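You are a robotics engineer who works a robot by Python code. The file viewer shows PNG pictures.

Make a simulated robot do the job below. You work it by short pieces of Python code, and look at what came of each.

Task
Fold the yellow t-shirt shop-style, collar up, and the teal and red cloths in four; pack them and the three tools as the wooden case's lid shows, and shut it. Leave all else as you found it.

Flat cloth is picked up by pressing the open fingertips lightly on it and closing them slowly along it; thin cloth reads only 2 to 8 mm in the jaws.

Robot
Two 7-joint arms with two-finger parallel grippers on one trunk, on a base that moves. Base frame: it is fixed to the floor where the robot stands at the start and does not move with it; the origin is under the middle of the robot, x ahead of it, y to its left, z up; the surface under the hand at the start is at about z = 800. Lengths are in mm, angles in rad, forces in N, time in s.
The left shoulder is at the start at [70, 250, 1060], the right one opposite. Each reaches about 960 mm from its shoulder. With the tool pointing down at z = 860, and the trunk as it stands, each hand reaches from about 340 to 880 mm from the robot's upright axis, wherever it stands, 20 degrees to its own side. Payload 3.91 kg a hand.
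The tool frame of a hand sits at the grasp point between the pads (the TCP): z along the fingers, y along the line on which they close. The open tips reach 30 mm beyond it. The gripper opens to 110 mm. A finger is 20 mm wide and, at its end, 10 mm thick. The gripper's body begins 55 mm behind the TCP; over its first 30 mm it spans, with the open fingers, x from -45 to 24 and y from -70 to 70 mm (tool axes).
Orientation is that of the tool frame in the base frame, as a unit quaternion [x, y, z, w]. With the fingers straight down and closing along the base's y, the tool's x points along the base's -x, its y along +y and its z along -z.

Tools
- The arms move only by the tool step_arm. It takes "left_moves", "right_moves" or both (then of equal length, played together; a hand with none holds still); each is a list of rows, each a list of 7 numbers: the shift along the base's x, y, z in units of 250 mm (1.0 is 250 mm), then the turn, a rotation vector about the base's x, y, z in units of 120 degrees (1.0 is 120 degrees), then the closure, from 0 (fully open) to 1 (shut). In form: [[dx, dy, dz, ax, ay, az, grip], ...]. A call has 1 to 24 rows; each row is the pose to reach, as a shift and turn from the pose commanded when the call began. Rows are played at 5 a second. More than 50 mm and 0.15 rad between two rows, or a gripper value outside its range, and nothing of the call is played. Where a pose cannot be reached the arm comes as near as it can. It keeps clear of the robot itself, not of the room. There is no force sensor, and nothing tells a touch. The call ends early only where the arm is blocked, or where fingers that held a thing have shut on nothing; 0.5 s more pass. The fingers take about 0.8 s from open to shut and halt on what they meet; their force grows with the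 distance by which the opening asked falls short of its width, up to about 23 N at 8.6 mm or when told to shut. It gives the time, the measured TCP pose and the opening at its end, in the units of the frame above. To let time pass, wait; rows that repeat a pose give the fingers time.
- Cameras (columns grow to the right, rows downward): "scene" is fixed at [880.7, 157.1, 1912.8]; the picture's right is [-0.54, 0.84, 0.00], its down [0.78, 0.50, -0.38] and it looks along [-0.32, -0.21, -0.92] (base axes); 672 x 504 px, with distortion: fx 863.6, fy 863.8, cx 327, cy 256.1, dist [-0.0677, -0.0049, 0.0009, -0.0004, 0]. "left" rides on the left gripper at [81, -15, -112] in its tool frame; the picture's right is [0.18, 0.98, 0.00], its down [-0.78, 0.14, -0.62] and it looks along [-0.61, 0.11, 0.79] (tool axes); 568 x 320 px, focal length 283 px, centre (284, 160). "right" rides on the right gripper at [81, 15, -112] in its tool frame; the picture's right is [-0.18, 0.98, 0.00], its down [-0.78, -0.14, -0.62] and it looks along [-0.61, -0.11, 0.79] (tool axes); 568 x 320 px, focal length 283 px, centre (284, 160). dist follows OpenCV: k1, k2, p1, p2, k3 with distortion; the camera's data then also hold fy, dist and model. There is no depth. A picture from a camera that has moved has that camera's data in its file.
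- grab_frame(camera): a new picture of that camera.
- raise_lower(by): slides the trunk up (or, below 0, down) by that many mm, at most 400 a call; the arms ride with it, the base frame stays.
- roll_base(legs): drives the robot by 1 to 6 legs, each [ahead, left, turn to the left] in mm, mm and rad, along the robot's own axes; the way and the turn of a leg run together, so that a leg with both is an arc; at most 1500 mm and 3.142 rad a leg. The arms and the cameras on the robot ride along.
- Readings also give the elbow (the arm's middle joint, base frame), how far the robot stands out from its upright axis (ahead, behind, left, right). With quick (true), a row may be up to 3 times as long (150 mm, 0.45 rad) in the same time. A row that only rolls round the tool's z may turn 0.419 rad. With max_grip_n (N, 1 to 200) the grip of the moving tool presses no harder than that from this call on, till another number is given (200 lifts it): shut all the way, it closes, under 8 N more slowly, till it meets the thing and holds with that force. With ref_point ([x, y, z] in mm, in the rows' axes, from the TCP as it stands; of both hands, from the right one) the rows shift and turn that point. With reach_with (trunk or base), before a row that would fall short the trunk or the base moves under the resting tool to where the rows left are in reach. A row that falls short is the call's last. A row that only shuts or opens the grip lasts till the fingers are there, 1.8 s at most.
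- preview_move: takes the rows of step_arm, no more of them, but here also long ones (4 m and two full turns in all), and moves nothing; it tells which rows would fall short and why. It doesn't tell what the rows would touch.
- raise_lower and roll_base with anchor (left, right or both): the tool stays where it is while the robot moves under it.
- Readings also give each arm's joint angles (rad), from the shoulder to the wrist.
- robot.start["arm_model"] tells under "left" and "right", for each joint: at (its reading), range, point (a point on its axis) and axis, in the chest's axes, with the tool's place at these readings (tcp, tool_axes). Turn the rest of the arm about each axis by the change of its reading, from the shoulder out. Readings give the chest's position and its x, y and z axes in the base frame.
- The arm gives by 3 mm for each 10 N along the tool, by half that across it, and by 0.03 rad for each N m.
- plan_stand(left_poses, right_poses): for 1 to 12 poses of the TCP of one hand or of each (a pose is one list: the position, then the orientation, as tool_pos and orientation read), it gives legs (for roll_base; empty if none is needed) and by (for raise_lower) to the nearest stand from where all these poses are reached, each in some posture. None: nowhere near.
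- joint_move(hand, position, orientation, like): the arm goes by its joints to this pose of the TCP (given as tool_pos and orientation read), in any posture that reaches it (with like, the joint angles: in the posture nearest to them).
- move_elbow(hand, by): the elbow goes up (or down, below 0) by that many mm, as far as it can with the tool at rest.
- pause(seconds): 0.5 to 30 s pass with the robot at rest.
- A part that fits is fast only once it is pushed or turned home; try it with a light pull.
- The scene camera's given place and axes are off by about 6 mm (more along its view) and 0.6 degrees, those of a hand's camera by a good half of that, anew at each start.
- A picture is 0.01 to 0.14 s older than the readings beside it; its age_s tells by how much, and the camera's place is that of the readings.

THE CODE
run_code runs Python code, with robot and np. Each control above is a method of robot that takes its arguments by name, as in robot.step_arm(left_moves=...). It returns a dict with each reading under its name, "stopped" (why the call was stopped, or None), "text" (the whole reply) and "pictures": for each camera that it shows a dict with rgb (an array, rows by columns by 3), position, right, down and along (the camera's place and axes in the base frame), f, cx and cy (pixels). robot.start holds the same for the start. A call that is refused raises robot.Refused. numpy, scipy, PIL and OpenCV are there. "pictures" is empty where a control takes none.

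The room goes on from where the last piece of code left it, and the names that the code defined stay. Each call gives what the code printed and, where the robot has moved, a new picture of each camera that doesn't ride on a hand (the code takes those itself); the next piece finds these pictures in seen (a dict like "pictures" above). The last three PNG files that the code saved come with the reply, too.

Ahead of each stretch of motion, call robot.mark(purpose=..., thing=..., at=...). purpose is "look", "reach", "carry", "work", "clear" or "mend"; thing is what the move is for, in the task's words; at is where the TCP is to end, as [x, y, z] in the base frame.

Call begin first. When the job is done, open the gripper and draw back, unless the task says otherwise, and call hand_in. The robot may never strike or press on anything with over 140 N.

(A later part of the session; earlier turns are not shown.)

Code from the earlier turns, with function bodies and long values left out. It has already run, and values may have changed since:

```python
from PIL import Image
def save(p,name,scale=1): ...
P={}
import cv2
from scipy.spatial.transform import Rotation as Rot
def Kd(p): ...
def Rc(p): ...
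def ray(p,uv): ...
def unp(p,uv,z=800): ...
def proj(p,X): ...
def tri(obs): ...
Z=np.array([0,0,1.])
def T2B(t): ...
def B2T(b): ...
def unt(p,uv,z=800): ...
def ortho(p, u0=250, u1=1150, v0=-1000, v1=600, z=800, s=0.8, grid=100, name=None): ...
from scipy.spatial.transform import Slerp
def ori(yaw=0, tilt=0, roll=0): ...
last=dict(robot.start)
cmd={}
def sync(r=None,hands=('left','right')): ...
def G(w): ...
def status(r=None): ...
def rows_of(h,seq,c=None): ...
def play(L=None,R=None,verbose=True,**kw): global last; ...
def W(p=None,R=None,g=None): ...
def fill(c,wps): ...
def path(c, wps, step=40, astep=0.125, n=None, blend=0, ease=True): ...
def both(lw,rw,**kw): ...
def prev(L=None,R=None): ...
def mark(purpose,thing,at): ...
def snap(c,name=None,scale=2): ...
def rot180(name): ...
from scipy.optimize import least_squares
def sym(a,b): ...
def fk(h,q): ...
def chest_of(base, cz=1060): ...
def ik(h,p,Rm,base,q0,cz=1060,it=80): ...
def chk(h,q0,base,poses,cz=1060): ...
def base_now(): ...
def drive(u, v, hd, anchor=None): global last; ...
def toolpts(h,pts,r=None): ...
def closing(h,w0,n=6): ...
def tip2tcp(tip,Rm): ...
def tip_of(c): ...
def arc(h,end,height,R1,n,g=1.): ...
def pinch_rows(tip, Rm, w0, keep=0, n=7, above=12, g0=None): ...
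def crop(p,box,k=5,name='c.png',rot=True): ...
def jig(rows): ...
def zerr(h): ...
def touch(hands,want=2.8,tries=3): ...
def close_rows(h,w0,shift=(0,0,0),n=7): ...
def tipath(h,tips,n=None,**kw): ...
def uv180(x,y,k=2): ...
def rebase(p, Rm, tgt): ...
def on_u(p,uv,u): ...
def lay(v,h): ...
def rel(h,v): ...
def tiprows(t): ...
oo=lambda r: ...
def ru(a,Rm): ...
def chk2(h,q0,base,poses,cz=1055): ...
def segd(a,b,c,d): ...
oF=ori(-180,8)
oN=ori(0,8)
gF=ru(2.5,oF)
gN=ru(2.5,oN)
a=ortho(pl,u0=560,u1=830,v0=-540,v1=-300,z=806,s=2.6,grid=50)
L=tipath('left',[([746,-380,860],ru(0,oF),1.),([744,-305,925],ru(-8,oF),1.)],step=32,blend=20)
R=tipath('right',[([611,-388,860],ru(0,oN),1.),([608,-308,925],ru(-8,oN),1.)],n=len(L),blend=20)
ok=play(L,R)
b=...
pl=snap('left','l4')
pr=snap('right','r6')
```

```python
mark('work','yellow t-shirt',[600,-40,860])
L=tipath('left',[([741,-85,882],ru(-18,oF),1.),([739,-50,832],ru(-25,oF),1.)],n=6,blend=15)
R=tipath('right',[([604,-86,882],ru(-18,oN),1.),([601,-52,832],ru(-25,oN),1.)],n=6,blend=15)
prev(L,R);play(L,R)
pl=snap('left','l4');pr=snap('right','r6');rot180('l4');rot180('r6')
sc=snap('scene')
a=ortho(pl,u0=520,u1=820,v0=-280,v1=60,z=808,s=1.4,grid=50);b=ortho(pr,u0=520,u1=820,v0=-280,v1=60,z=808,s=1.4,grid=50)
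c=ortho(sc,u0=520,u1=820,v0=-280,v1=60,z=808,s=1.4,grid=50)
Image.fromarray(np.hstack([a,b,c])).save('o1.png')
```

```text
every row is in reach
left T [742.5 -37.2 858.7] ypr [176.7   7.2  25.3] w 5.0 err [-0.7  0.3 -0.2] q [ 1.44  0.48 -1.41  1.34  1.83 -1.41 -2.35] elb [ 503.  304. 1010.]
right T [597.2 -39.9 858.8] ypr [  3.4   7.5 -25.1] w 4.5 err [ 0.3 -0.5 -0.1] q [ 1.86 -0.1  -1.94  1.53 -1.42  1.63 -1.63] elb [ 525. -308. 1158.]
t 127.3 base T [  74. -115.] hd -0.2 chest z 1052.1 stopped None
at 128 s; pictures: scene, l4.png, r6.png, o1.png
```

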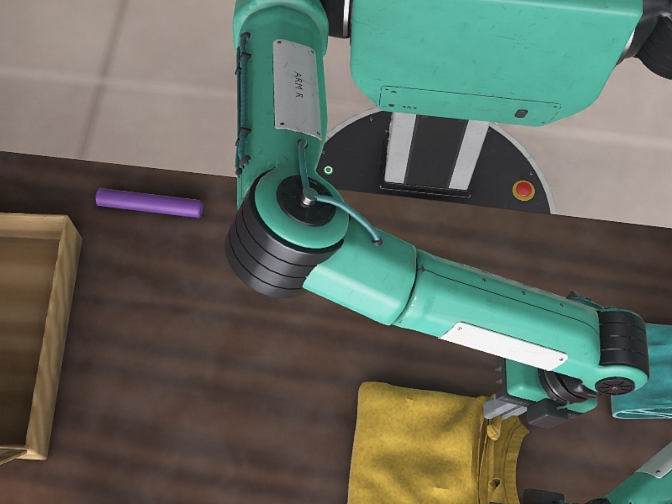

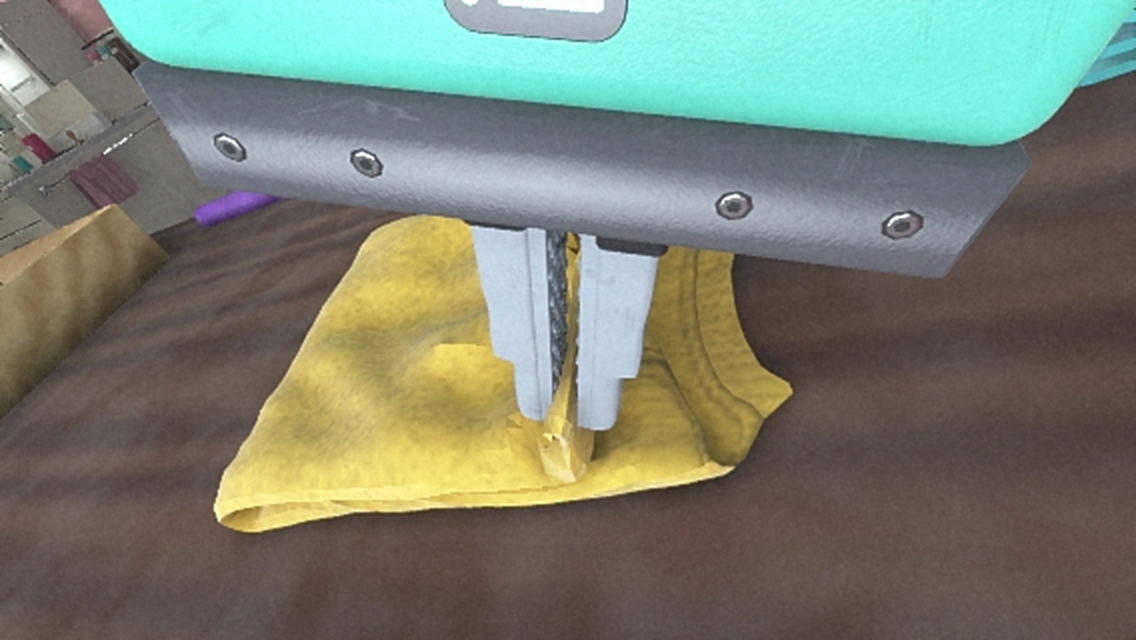

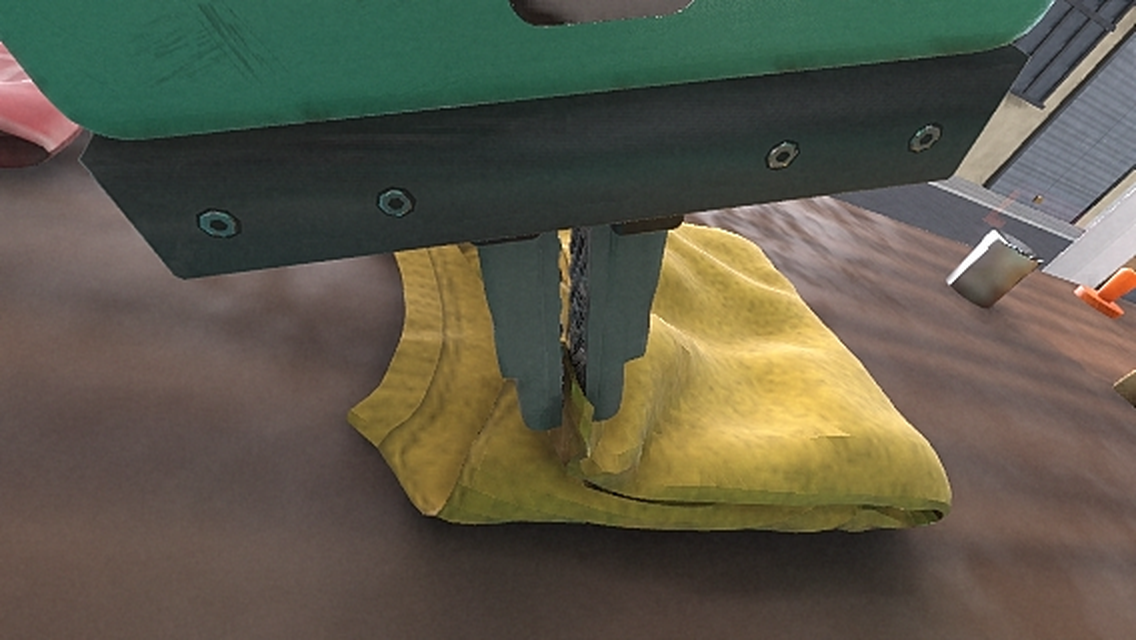

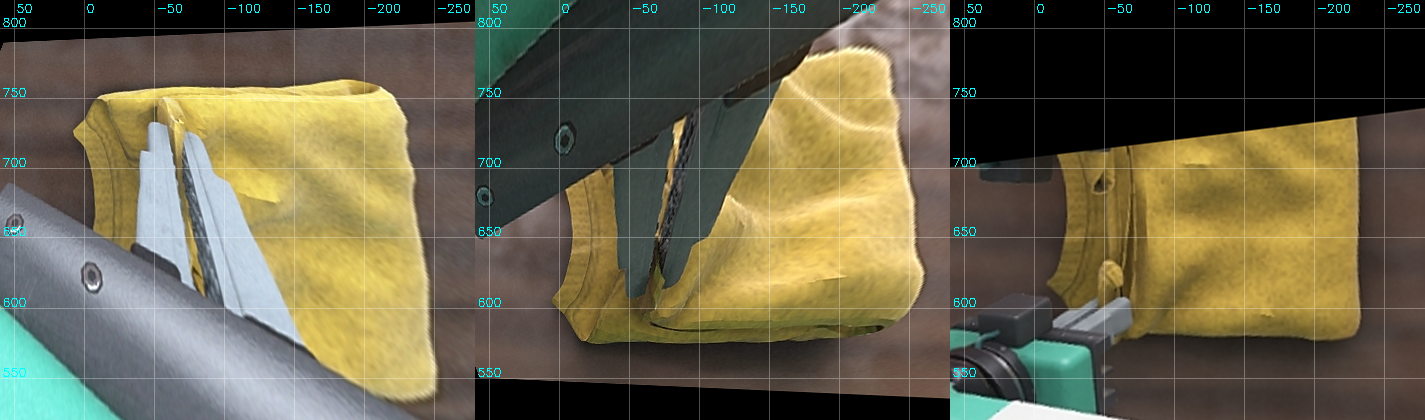

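```python
def relv(u,o):
    return tiprows([([u,-45,831],ru(-25,o),1.),([u,-43,830],ru(-25,o),1.),([u,-43,830],ru(-20,o),G(20)),([u,-43,829],ru(-13,o),G(40)),([u,-40,826],ru(-6,o),G(46)),([u,-26,821],ru(0,o),G(42)),([u,-10,819],ru(0,o),G(38)),([u,6,819],ru(0,o),G(34)),([u,10,842],ru(0,o),G(34)),([u,5,880],ru(0,o),G(38))])
L=relv(739,oF);R=relv(601,oN)
L+=[W([750,-10,945],oF,G(44))];R+=[W([585,-25,945],oN,G(44))]
mark('clear','yellow t-shirt',R[-1][0])
play(L,R)
pl=snap('left','l4');pr=snap('right','r6');rot180('l4');rot180('r6')
sc=snap('scene')
a=ortho(pl,u0=520,u1=820,v0=-280,v1=60,z=815,s=1.4,grid=50);b=ortho(pr,u0=520,u1=820,v0=-280,v1=60,z=815,s=1.4,grid=50)
c=ortho(sc,u0=520,u1=820,v0=-280,v1=60,z=815,s=1.4,grid=50)
Image.fromarray(np.hstack([a,b,c])).save('o1.png')
```

```text
left T [749.6  -9.6 945. ] ypr [-179.9    8.     0.2] w 44.2 err [-0.4  0.4  0. ] q [ 1.69  0.37 -1.55  1.24  1.76 -1.75 -2.25] elb [ 519.  260. 1098.]
right T [584.7 -25.4 945. ] ypr [ 0.   8.  -0.3] w 43.8 err [-0.3 -0.4  0. ] q [ 1.92  0.12 -1.73  1.7  -1.39  1.42 -1.58] elb [ 520. -391. 1185.]
t 130.5 base T [  74. -114.] hd -0.2 chest z 1051.4 stopped None
at 130 s; pictures: scene, l4.png, r6.png, o1.png
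```

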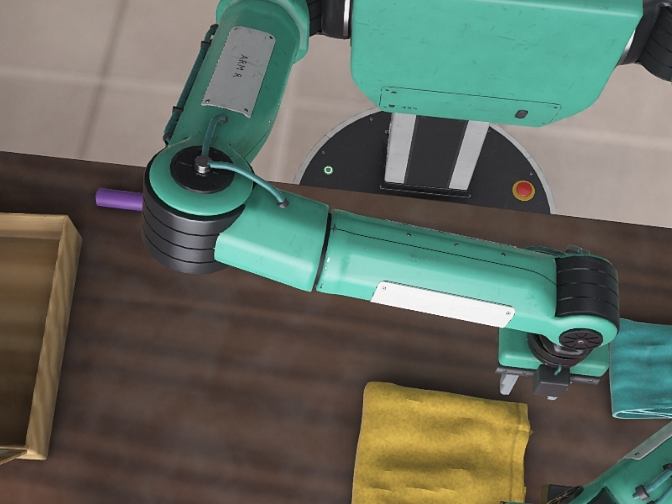

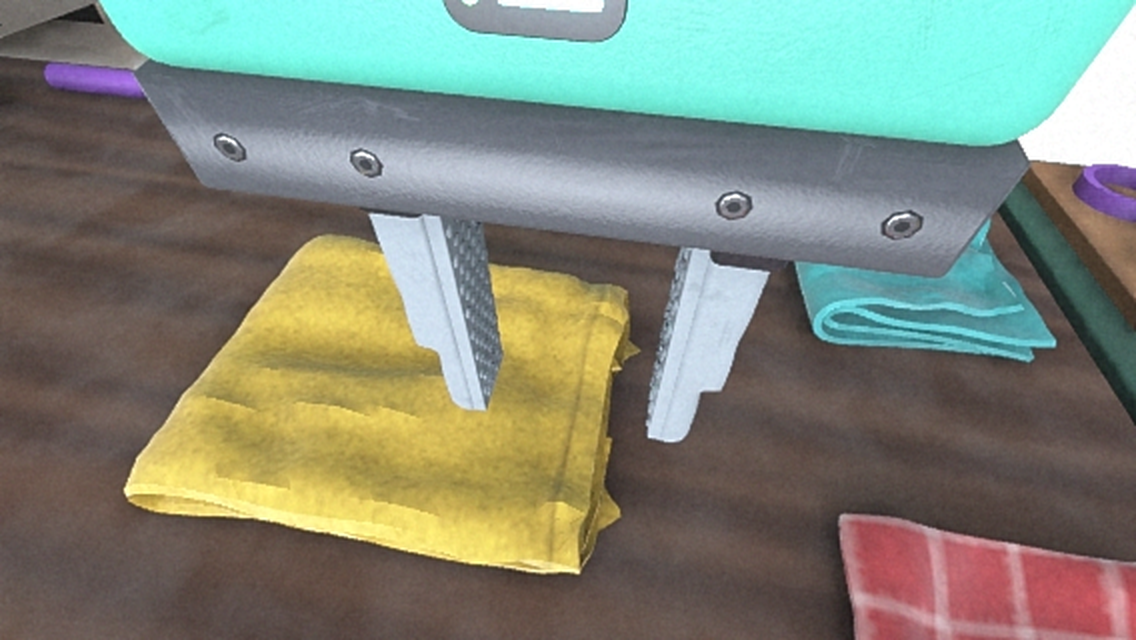

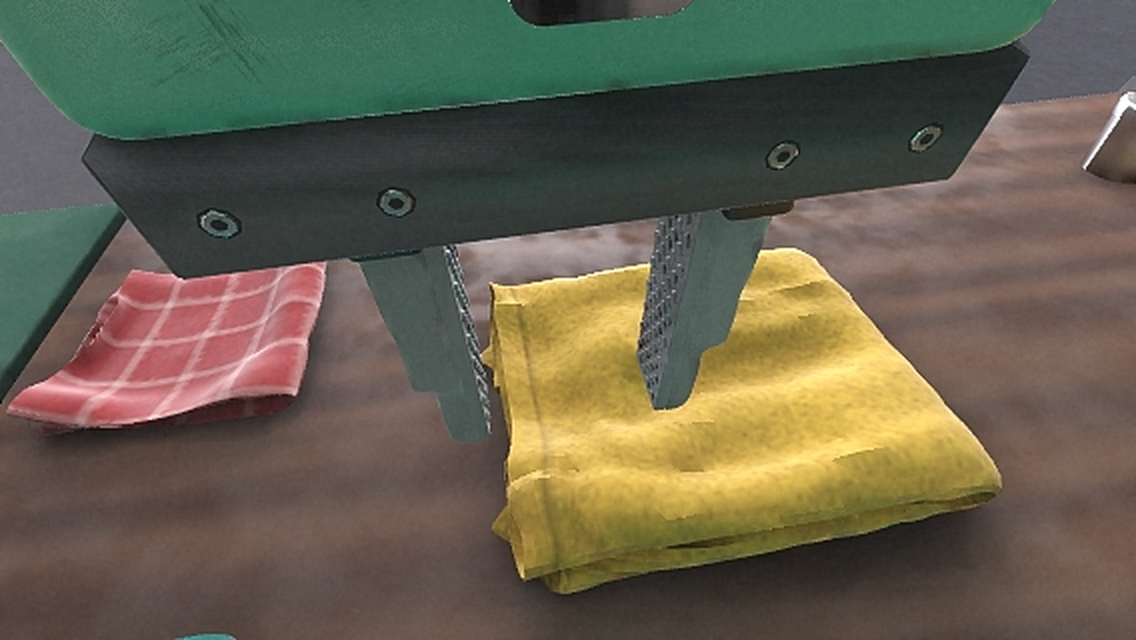

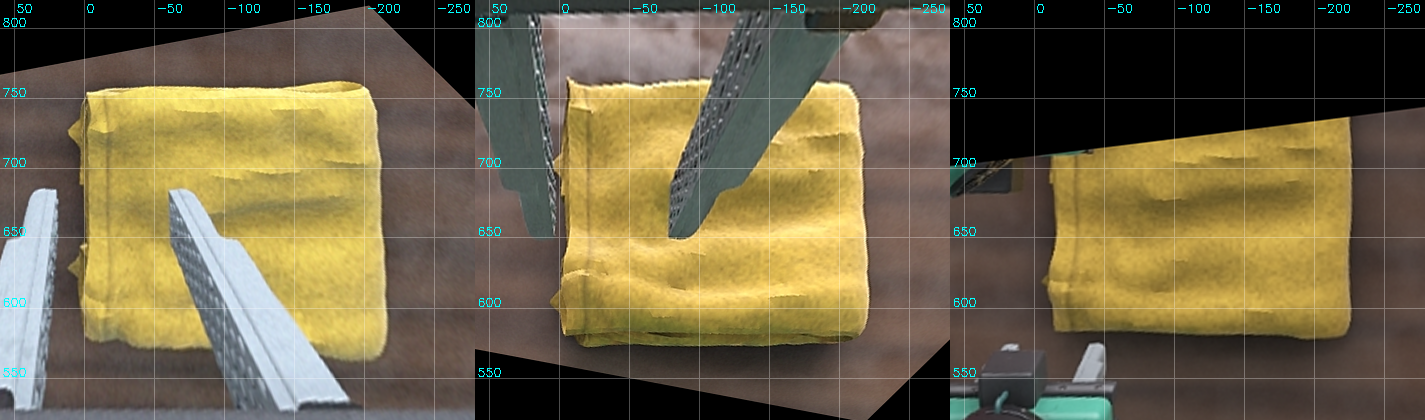

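```python
def uvk(x,y,k): return [x/k-.5,y/k-.5]
obs=[(P['r7'],uv180(719,394),(0,1,1)),(P['r7'],uv180(1043,333),(0,0,1)),(P['r7'],uv180(719,466),(0,1,0)),(P['r7'],uv180(1021,401),(0,0,0)),(P['r7'],uv180(592,277),(1,1,0)),
(P['r1'],uvk(916,157,2.5),(0,1,1)),(P['r1'],uvk(153,215,2.5),(1,0,1)),(P['r1'],uvk(500,374,2.5),(1,1,1)),(P['r5'],uv180(907,271),(0,0,0)),(P['r5'],uv180(929,208),(0,0,1)),(P['r5'],uv180(618,270),(0,1,0))]
def casept(x,a,b,c):
    th=np.radians(x[2]);cu=np.array([np.cos(th),np.sin(th),0]);cr=np.array([np.sin(th),-np.cos(th),0])
    return np.array([x[0],x[1],800])+cr*a+cu*b+Z*c
f=lambda x: np.concatenate([proj(p,T2B(casept(x,k[0]*x[3],k[1]*x[4],k[2]*x[5])))-uv for p,uv,k in obs])
r=least_squares(f,[410,-631,4.5,450,300,85]);CX=r.x;print(CX.round(1),r.fun.round(1))
def tocase(t):
    th=np.radians(CX[2]);d=np.array(t)-[CX[0],CX[1],800]
    return np.array([d@[np.sin(th),-np.cos(th),0],d@[np.cos(th),np.sin(th),0],d[2]])
p=P['r1']
for z in (840,850,860):
    print(z,[tocase(unt(p,uvk(*q,2.5),z)).round(0) for q in [(337,47),(553,207),(646,268),(411,300)]])
print('floor',[tocase(unt(p,uvk(*q,2.5),806)).round(0) for q in [(868,100),(645,232),(410,268),(232,188)]])
p=P['r7'];print('r7 divider',[ (z,tocase(unt(p,uv180(854,263),z)).round(0)) for z in (840,850,860)],tocase(unt(p,uv180(852,294),806)).round(0))
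# lid
A=tri([(P['r2'],uv180(920,378,2.5)),(P['r2'],uv180(920,378,2.5))]) if False else None
p=P['r2']
def on_a(p,uv,a):
    o=tocase(B2T(p['position']));v=tocase(B2T(p['position']+ray(p,uv)[0]*100))-o
    return o+v*(a-o[0])/v[0]
print('lid right top',on_a(p,uv180(920,378,2.5),CX[3]).round(0),'right bottom',on_a(p,uv180(1063,772,2.5),CX[3]).round(0),'left edge',on_a(p,uv180(302,495,2.5),0).round(0))
print('tab',[on_a(p,uv180(*q,2.5),a).round(0) for q,a in (((614,393),CX[3]/2-35),((703,379),CX[3]/2+35))])
```

```text
[ 413.3 -629.8    4.4  444.6  306.3   74.3] [-0.7 -0.9  0.2 -0.2  1.  -0.4  0.7 -0.7 -0.5 -1.8 -1.2  1.3 -0.5  1.1
  0.7  0.2 -0.  -1.2 -0.8 -1.3 -1.4  0.1]
840 [array([250.,  19.,  40.]), array([254., 199.,  40.]), array([249., 306.,  40.]), array([443., 198.,  40.])]
850 [array([242.,  16.,  50.]), array([246., 191.,  50.]), array([241., 297.,  50.]), array([430., 190.,  50.])]
860 [array([234.,  14.,  60.]), array([238., 184.,  60.]), array([233., 287.,  60.]), array([418., 183.,  60.])]
floor [array([ 18., 298.,   6.]), array([243., 299.,   6.]), array([443., 192.,   6.]), array([458.,  43.,   6.])]
r7 divider [(840, array([274., -17.,  40.])), (850, array([254.,  -0.,  50.])), (860, array([233.,  16.,  60.]))] [252.  -3.   6.]
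lid right top [445. 402. 368.] right bottom [445. 308.  78.] left edge [  0. 378. 364.]
tab [array([187., 414., 392.]), array([257., 419., 393.])]
at 130 s; pictures: none, as the robot has not moved
```

```python
gS=ru(5,ori(-180))
R=path('right',[([590,-130,935],ori(-90,4)),([667,-197,900],gS,G(46))],step=40,astep=.145)
L=path('left',[([777,122,905],ru(4,ori(-180)),G(44))],n=8)
print(len(R));prev(L,R)
mark('reach','yellow t-shirt',[667,-197,900])
play(L,R)
pl=snap('left','l4');pr=snap('right','r6');rot180('l4');rot180('r6')
a=ortho(pl,u0=640,u1=920,v0=0,v1=280,z=805,s=2.3,grid=50);b=ortho(pr,u0=520,u1=800,v0=-300,v1=-20,z=812,s=2.3,grid=50)
Image.fromarray(np.hstack([a,b])).save('o1.png')
```

```text
23
Traceback (most recent call last):
  File "code58", line 5, in <module>
    print(len(R));prev(L,R)
                  ~~~~^^^^^
  File "code4", line 81, in prev
    r=robot.preview_move(**args); print(r['text']); return r
Refused: give rows for one hand, or as many for the one as for the other
at 130 s; pictures: none, as the robot has not moved
```

```python
_prev=prev
def prev(L=None,R=None):
    n=max(len(L or []),len(R or []))
    if L: L=L+[L[-1]]*(n-len(L))
    if R: R=R+[R[-1]]*(n-len(R))
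    return _prev(L,R)
R=path('right',[([590,-130,935],ori(-90,4)),([667,-197,900],gS,G(46))],step=40,astep=.24)
L=path('left',[([777,122,905],ru(4,ori(-180)),G(44))],n=8)
print(len(R));r=prev(L,R)
if 'every row is in reach' in r['text']:
    mark('reach','yellow t-shirt',[667,-197,900])
    play(L,R,quick=True)
    pl=snap('left','l4');pr=snap('right','r6');rot180('l4');rot180('r6')
    a=ortho(pl,u0=640,u1=920,v0=0,v1=280,z=805,s=2.3,grid=50);b=ortho(pr,u0=520,u1=800,v0=-300,v1=-20,z=812,s=2.3,grid=50)
    Image.fromarray(np.hstack([a,b])).save('o1.png')
```

```text
15
right hand would fall short: row 15 (row 15: joint 7 at its end (1 is at the shoulder); short by 2.0 mm and 2.025 rad; another posture of the arm reaches the last pose; with reach_with the robot looks for a place from which the rows are in reach)
at 130 s; pictures: scene
```

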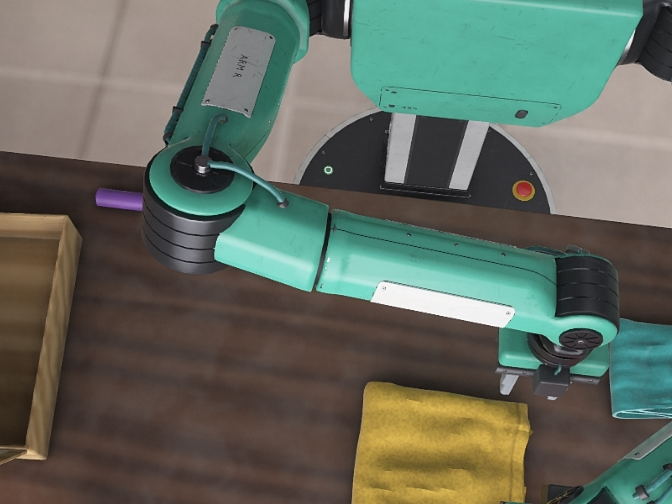

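```python
def rows_of(h,seq,c=None):
    p0,Ra,_=c or cmd[h];out=[];pv=np.zeros(3)
    for p,Rb,g in seq:
        rv=(Rb*Ra.inv()).as_rotvec();m=np.linalg.norm(rv)
        if m>1e-6:
            alt=rv-rv/m*2*np.pi
            if np.linalg.norm(alt-pv)<np.linalg.norm(rv-pv): rv=alt
        pv=rv;out.append(list(map(float,np.r_[T2B(p-p0)/250,rv/np.radians(120),g])))
    return out
print(np.round(rows_of('right',R)[-3:],2))
r=prev(L,R)
if 'every row is in reach' in r['text']:
    mark('reach','yellow t-shirt',[667,-197,900])
    play(L,R,quick=True)
    pl=snap('left','l4');pr=snap('right','r6');rot180('l4');rot180('r6')
    a=ortho(pl,u0=640,u1=920,v0=0,v1=280,z=805,s=2.3,grid=50);b=ortho(pr,u0=520,u1=800,v0=-300,v1=-20,z=812,s=2.3,grid=50)
    Image.fromarray(np.hstack([a,b])).save('o1.png')
```

```text
[[ 0.51 -0.46 -0.15  0.05  0.09 -1.34  0.59]
 [ 0.57 -0.47 -0.17  0.06  0.1  -1.44  0.58]
 [ 0.59 -0.48 -0.18  0.07  0.1  -1.5   0.58]]
every row is in reach
left T [776.6 121.7 904.5] ypr [179.9  -0.2  -4. ] w 44.2 err [-0.4 -0.3 -0.5] q [ 1.67  0.59 -1.61  1.33  1.59 -1.64 -2.41] elb [ 483.  342. 1085.]
right T [ 667.1 -197.9  899.9] ypr [ 1.797e+02  1.000e-01 -5.200e+00] w 46.9 err [ 0.1 -0.9 -0.1] q [ 2.03  0.44 -2.09  1.69 -1.13  1.15  1.07] elb [ 481. -517. 1206.]
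t 133.9 base T [  74. -114.] hd -0.2 chest z 1051.8 stopped None
at 134 s; pictures: scene, l4.png, r6.png, o1.png
```

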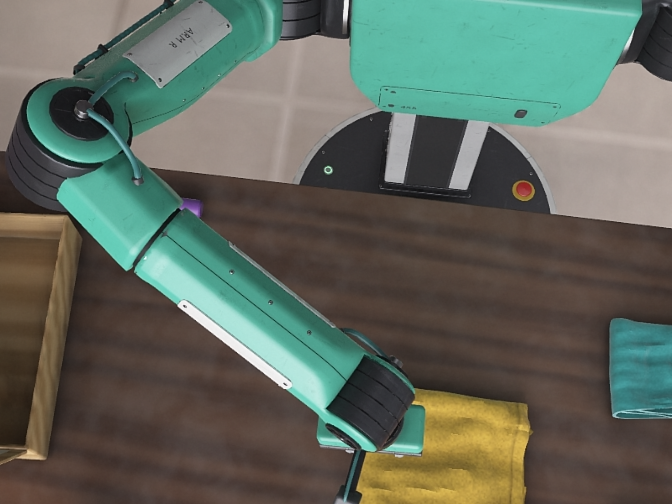

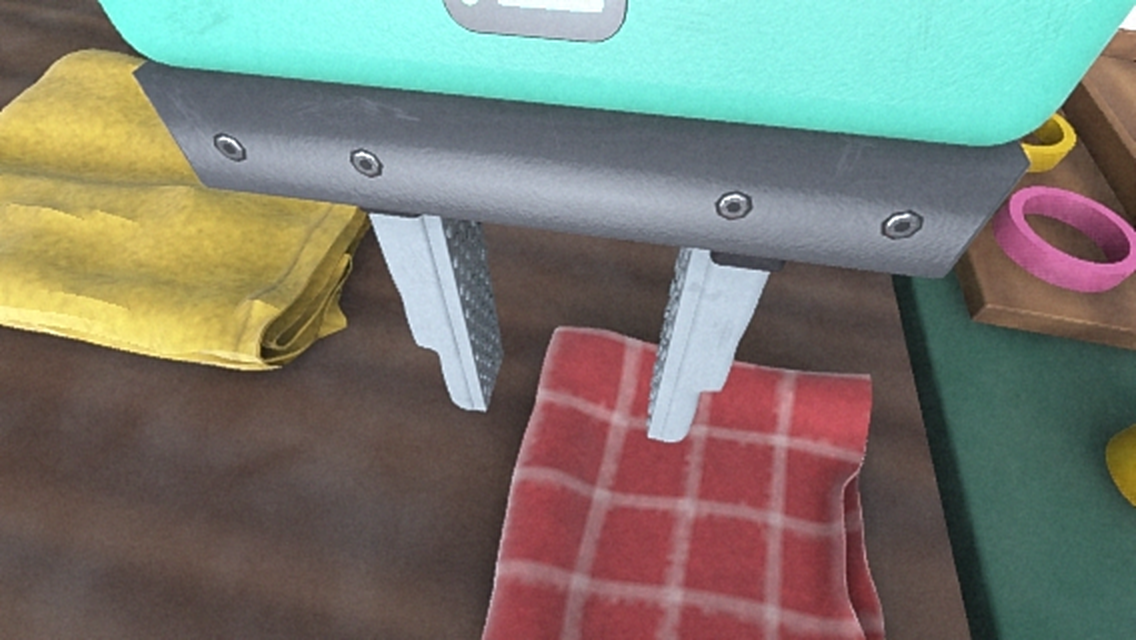

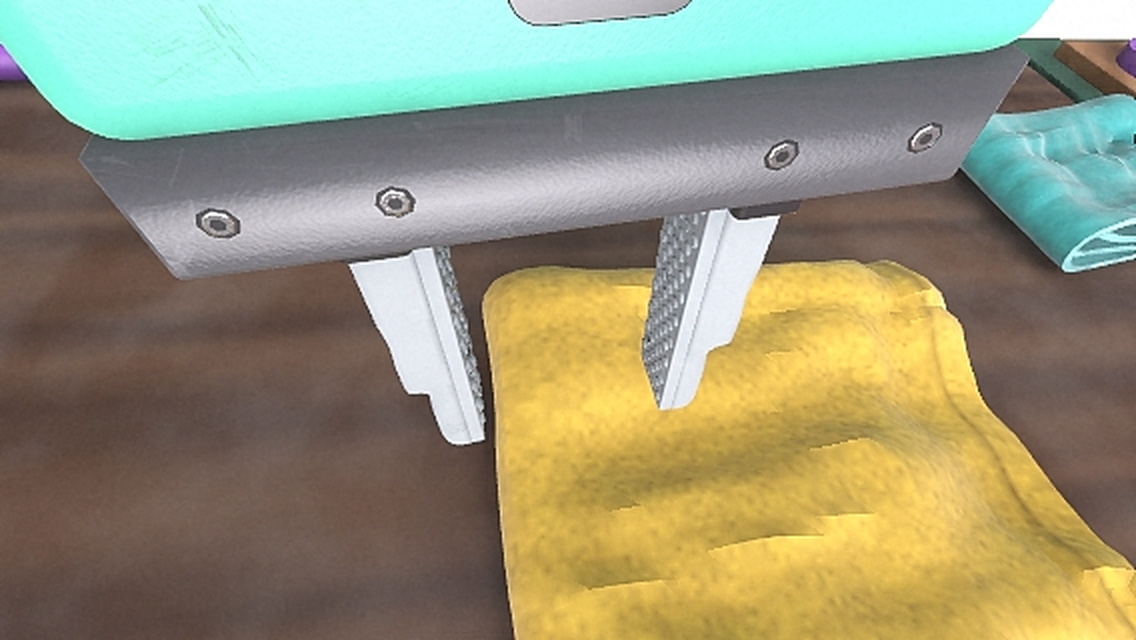

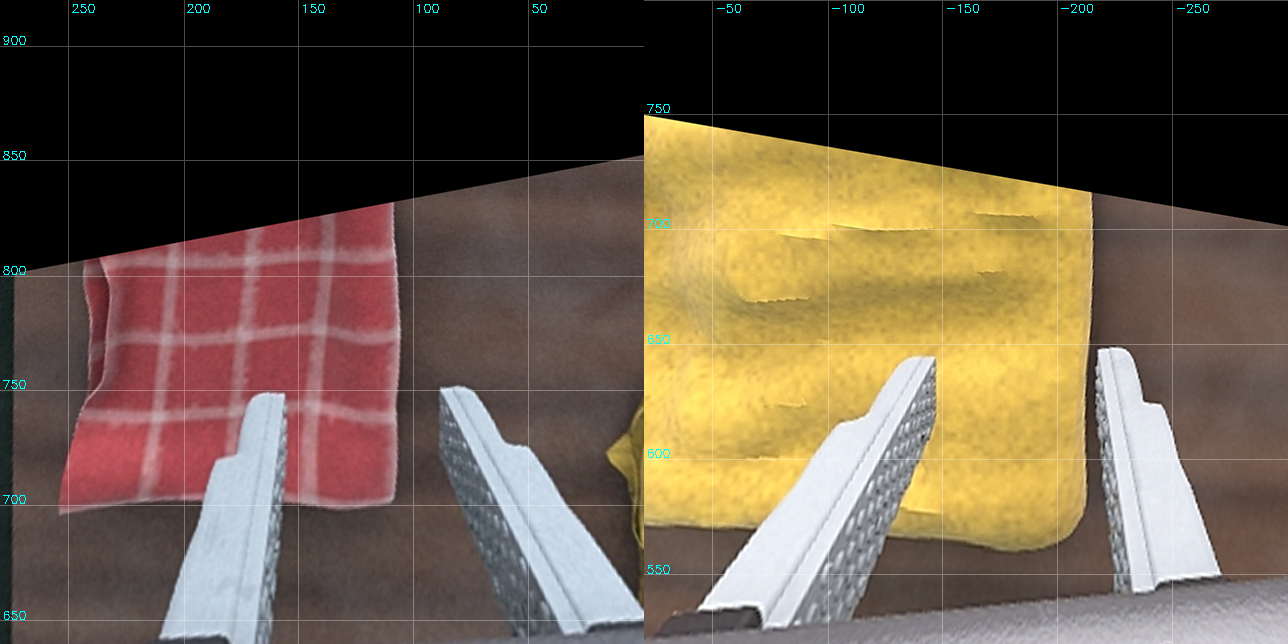

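```python
mark('reach','yellow t-shirt',tip2tcp([668,-195,799],gS))
R=tiprows([([668,-195,z],gS,G(48)) for z in (840,818,807,799.5)])
play(R=R,verbose=False);touch(['right'])
pr=snap('right','r5b');rot180('r5b')
mark('work','yellow t-shirt',tip2tcp([668,-183,799],gS))
rows=close_rows('right',48,(0,12,0),n=8)
sl=Slerp([0,1],Rot.concatenate([gS,ru(2,ori(-180))]))
rows=[(tip2tcp(tip_of(r_),sl(min(1,(i+1)/8))),sl(min(1,(i+1)/8)),r_[2]) for i,r_ in enumerate(rows)]
play(R=rows)
pr=snap('right','r6');rot180('r6')
```

```text
touch {'right': (831.4, np.float64(2.0))}
left T [776.4 121.8 904.5] ypr [179.9  -0.2  -4. ] w 44.2 err [-0.6 -0.2 -0.5] q [ 1.67  0.59 -1.61  1.33  1.59 -1.64 -2.41] elb [ 484.  341. 1085.]
right T [ 668.3 -184.8  833.4] ypr [ 1.798e+02 -1.000e-01 -2.000e+00] w 7.4 err [ 0.3 -0.8  3.9] q [ 1.95  0.35 -2.15  1.66 -1.21  1.09  1.12] elb [ 502. -487. 1181.]
t 137.2 base T [  74. -115.] hd -0.2 chest z 1051.8 stopped None
at 137 s; pictures: scene, r5b.png, r6.png
```

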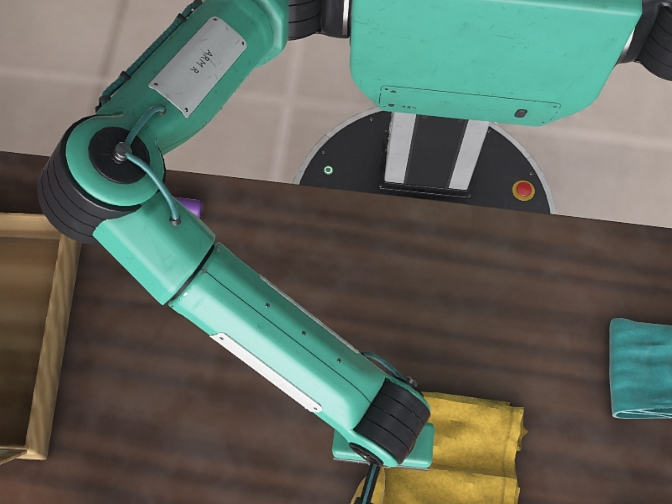

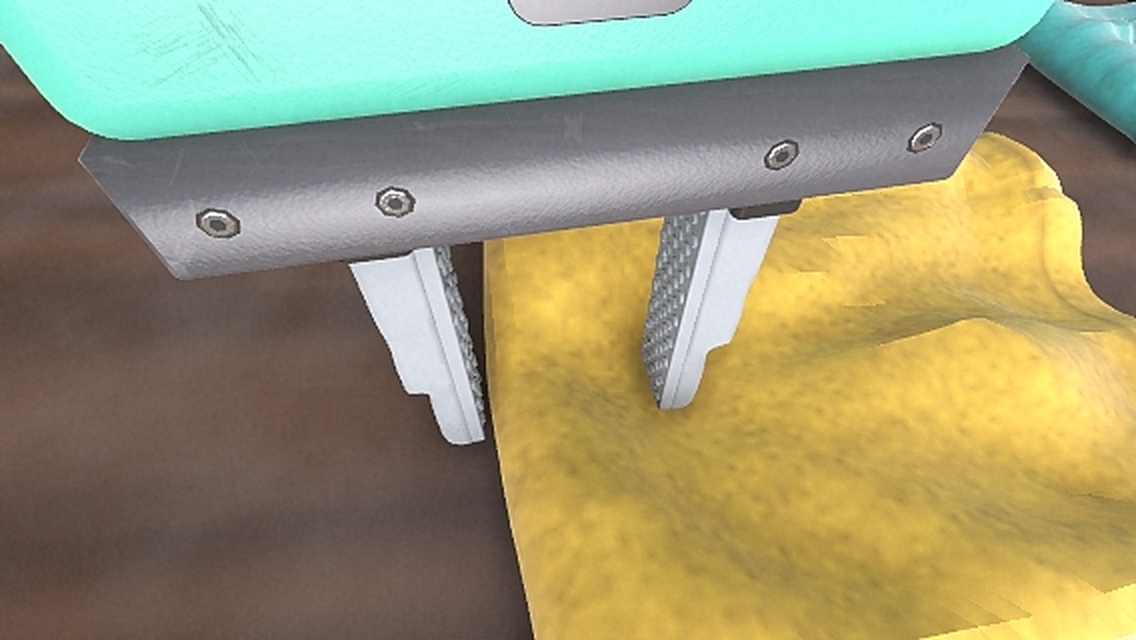

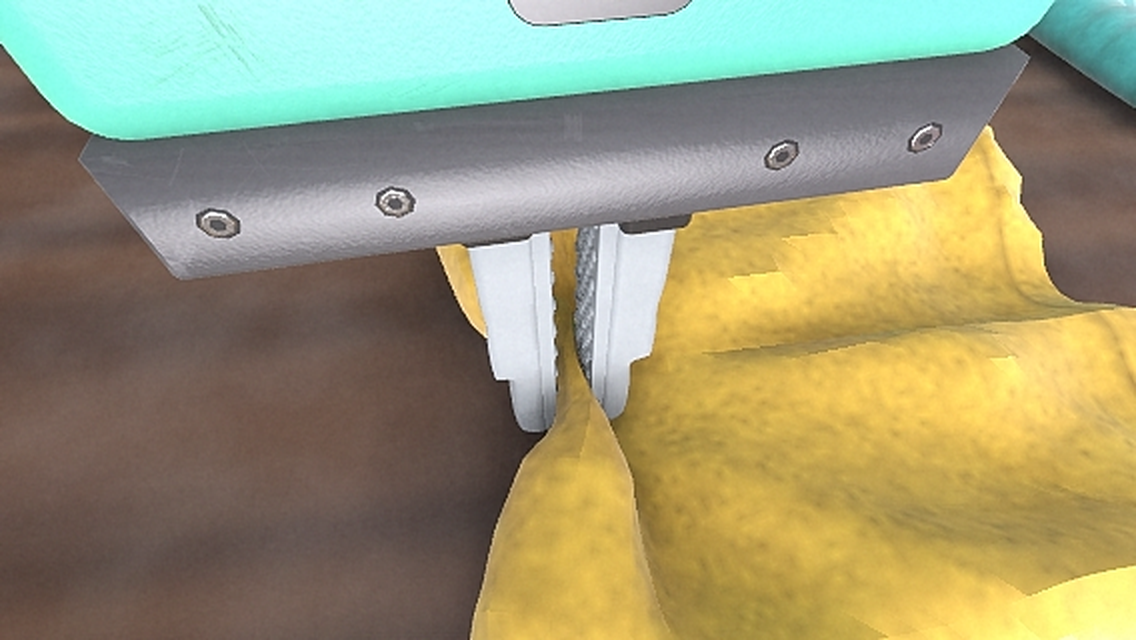

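```python
mark('carry','yellow t-shirt',[610,-400,1135])
R=path('right',[([668,-165,930],ori(-180)),([665,-170,1050],ori(-180)),([640,-260,1125],ori(-150)),([610,-400,1135],ori(-86))],step=32,astep=.14,blend=30)
print(len(R));r=prev(R=R)
if 'every row is in reach' in r['text']:
    play(R=R)
    pr=snap('right','r6');rot180('r6')
    sc=snap('scene','sa')
```

```text
20
every row is in reach
left T [776.7 121.1 904.5] ypr [179.9  -0.2  -4. ] w 44.2 err [-0.3 -0.9 -0.5] q [ 1.67  0.59 -1.61  1.33  1.59 -1.64 -2.41] elb [ 484.  341. 1085.]
right T [ 609.5 -401.6 1135.4] ypr [-86.3  -0.1  -0.1] w 6.6 err [-0.5 -1.6  0.4] q [ 2.23  0.87 -1.74  1.7  -1.1   1.85 -0.77] elb [ 361. -658. 1217.]
t 141.7 base T [  74. -114.] hd -0.2 chest z 1052.1 stopped None
at 143 s; pictures: scene, r6.png, sa.png
```

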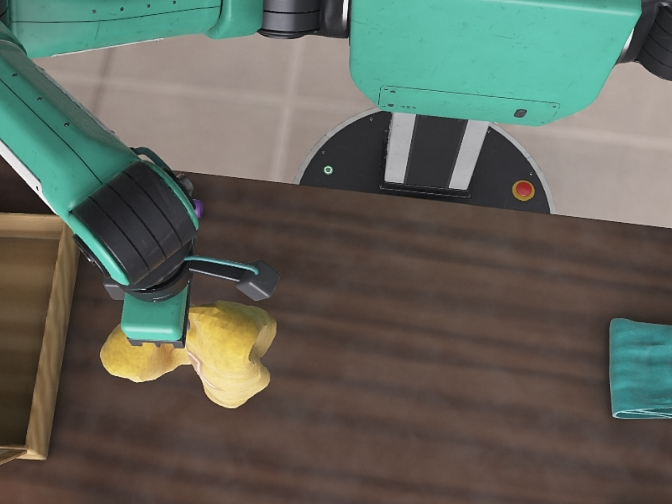

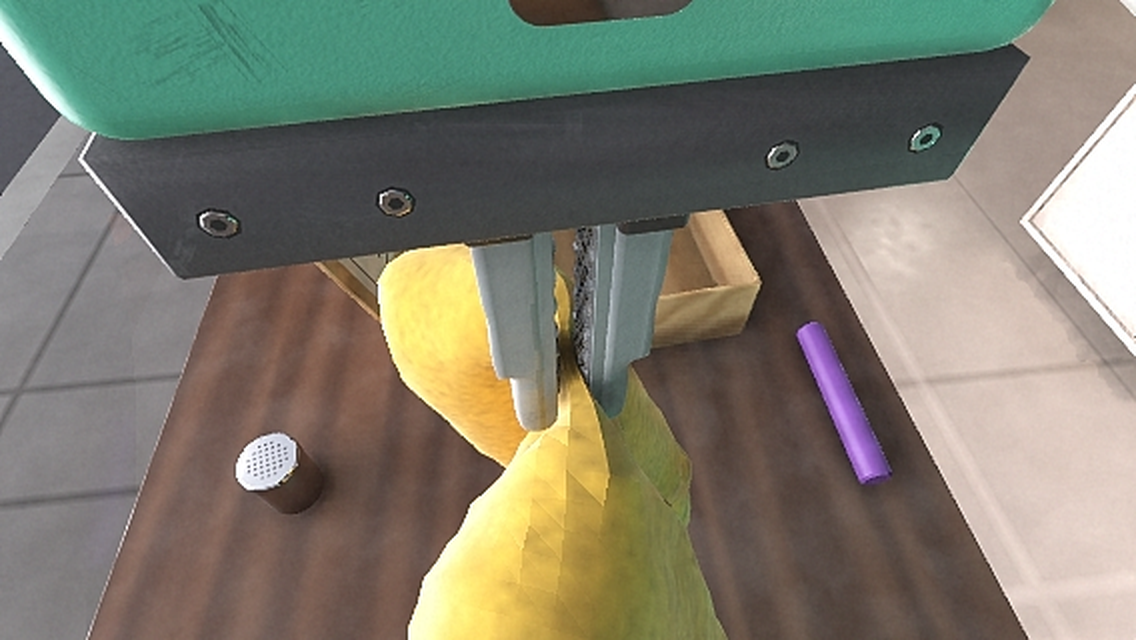

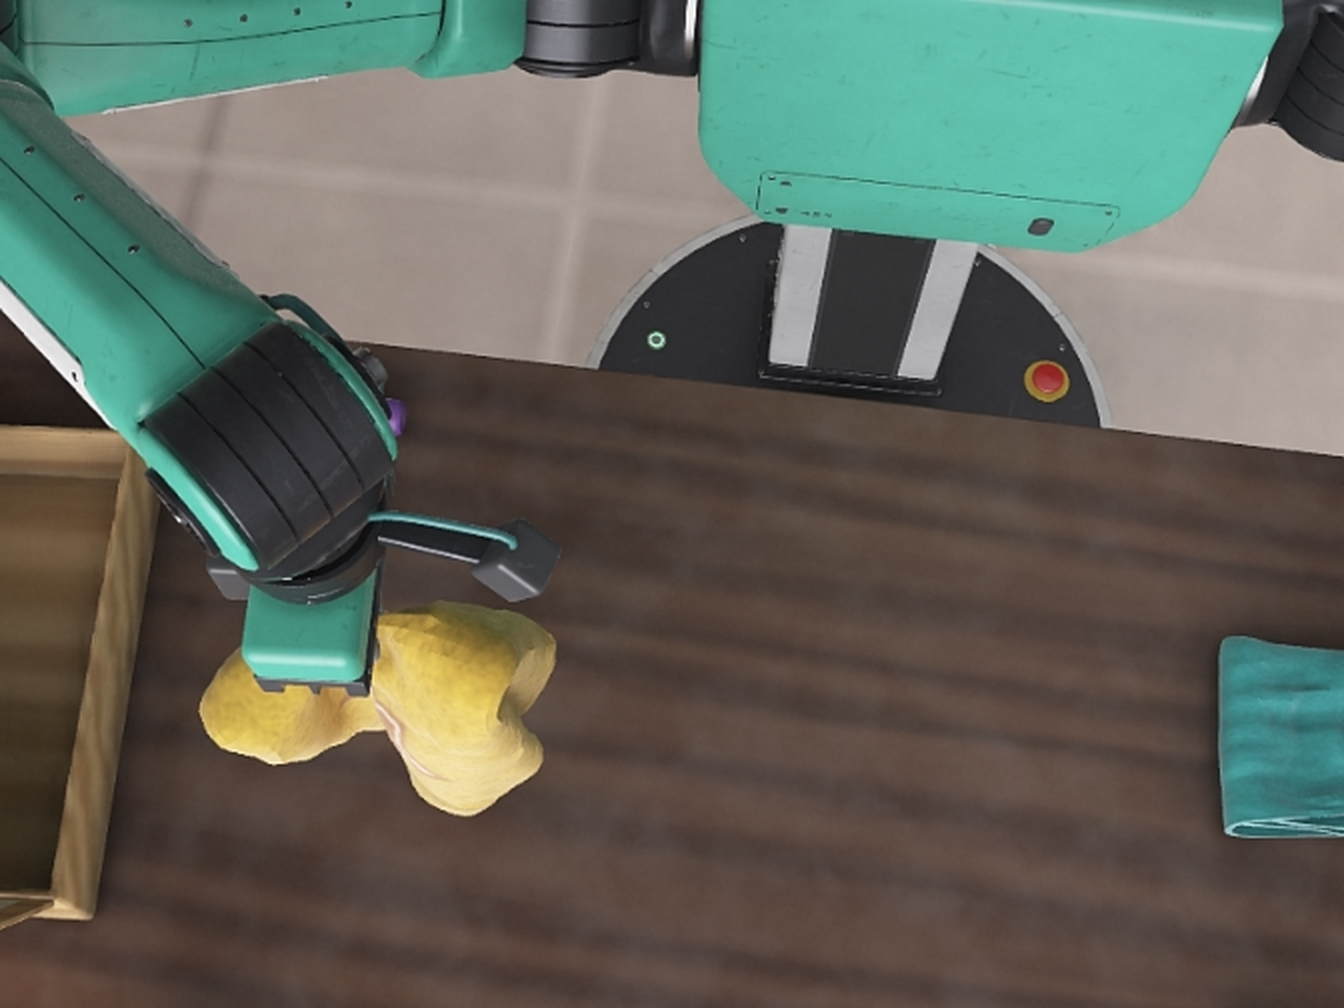

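```python
def C(a,b,z): return casept(CX,a,b,z-800)
YC=CX[2]
oc=lambda r: ori(-90+YC,0,r)
R=tipath('right',[(C(40,225,1112),oc(5),1.),(C(124,235,1105),oc(12),1.),(C(124,245,1060),oc(18),1.),(C(124,268,1030),oc(22),1.),(C(124,250,990),oc(25),1.),(C(124,150,895),oc(25),1.),(C(124,90,845),oc(16),1.),(C(124,70,830),oc(12),1.)],step=28,blend=15)
print(len(R));r=prev(R=R)
if 'every row is in reach' in r['text']:
    mark('carry','yellow t-shirt',R[-1][0])
    play(R=R)
    pr=snap('right','r6',2.5);rot180('r6')
```

```text
27
every row is in reach
left T [776.9 120.7 905.6] ypr [179.9  -0.2  -4. ] w 44.2 err [-0.1 -1.3  0.6] q [ 1.67  0.59 -1.61  1.32  1.59 -1.64 -2.41] elb [ 484.  342. 1084.]
right T [ 485.8 -749.1  859.9] ypr [-85.9   0.1  12.1] w 6.2 err [-0.6 -0.7  0.6] q [ 1.97  1.82 -1.89  1.88 -1.64  1.45 -1.57] elb [  74. -758. 1015.]
t 150.0 base T [  74. -114.] hd -0.2 chest z 1051.3 stopped None
at 150 s; pictures: scene, r6.png
```

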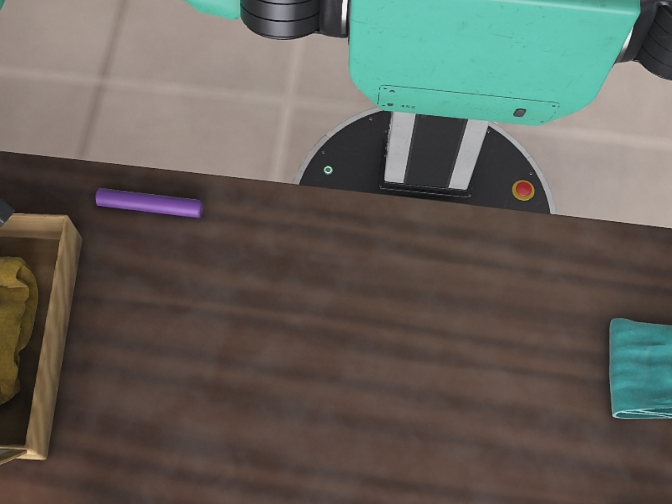

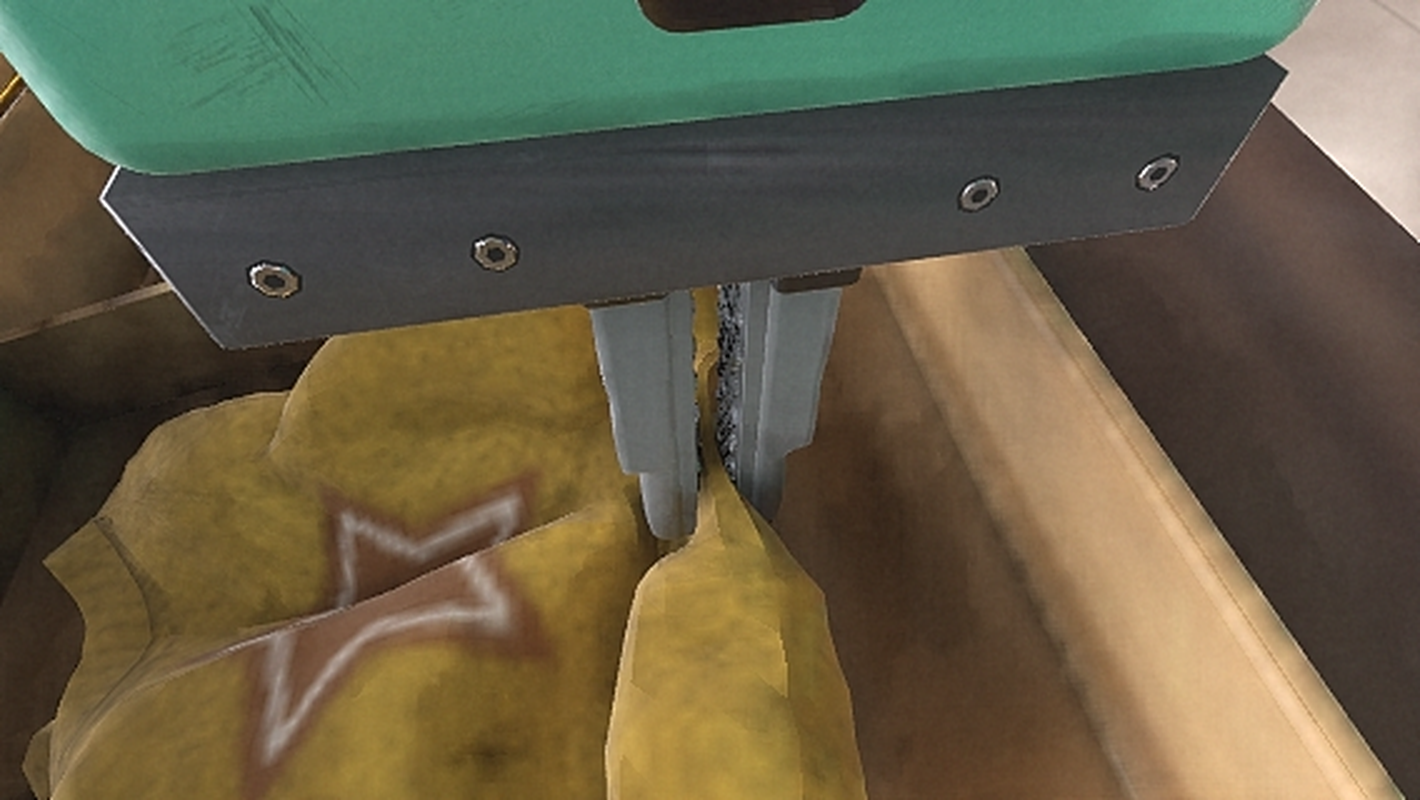

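```python
R=tiprows([(C(124,68,830),oc(10),G(20)),(C(124,68,830),oc(5),G(40)),(C(124,66,828),oc(0),G(44)),(C(124,58,827),oc(0),G(36)),(C(124,50,828),oc(0),G(28)),(C(124,50,850),oc(0),G(28)),(C(126,60,890),oc(0),G(36))])
R+=tipath(R[-1],[(C(150,140,975),oc(0),G(90))],n=4,ease=False)
mark('clear','yellow t-shirt',R[-1][0])
play(R=R)
pr=snap('right','r6',2.5);rot180('r6')
def ortho_case(p,z,a0=-30,a1=470,b0=-30,b1=340,s=2.4,name='o1.png'):
    H=int((b1-b0)*s);W_=int((a1-a0)*s)
    bb=b1-(np.arange(H)+.5)/s;aa=a0+(np.arange(W_)+.5)/s
    o=C(0,0,z);ea=C(1,0,z)-o;eb=C(0,1,z)-o
    Gd=o+aa[None,:,None]*ea+bb[:,None,None]*eb
    m=proj(p,T2B(Gd)).astype(np.float32)
    im=cv2.remap(np.array(p['rgb']).astype(np.uint8),m[...,0],m[...,1],cv2.INTER_CUBIC)
    im=(255*(im/255.)**.75).astype(np.uint8);ov=im.copy()
    for a in range(int(np.ceil(a0/50)*50),a1+1,50): cv2.line(ov,(int((a-a0)*s),0),(int((a-a0)*s),H),(255,255,255),1)
    for b in range(int(np.ceil(b0/50)*50),b1+1,50): cv2.line(ov,(0,int((b1-b)*s)),(W_,int((b1-b)*s)),(255,255,255),1)
    im=cv2.addWeighted(im,.75,ov,.25,0)
    for a in range(int(np.ceil(a0/50)*50),a1+1,50): cv2.putText(im,str(a),(int((a-a0)*s)+2,12),0,.4,(0,255,255),1)
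    for b in range(int(np.ceil(b0/50)*50),b1+1,50): cv2.putText(im,str(b),(2,int((b1-b)*s)-2),0,.4,(0,255,255),1)
    if name: Image.fromarray(im).save(name)
    return im
ortho_case(pr,820);
```

```text
left T [776.7 120.7 905.1] ypr [179.9  -0.2  -4.1] w 44.2 err [-0.3 -1.3  0.1] q [ 1.67  0.59 -1.61  1.33  1.59 -1.64 -2.41] elb [ 484.  342. 1085.]
right T [ 564.2 -769.3 1005.7] ypr [-85.9  -0.2   0. ] w 89.9 err [-0.2 -0.8  0.7] q [ 2.08  1.44 -1.77  1.47 -1.54  1.88 -1.61] elb [ 207. -759. 1083.]
t 152.9 base T [  74. -114.] hd -0.2 chest z 1051.8 stopped None
at 153 s; pictures: scene, r6.png, o1.png
```

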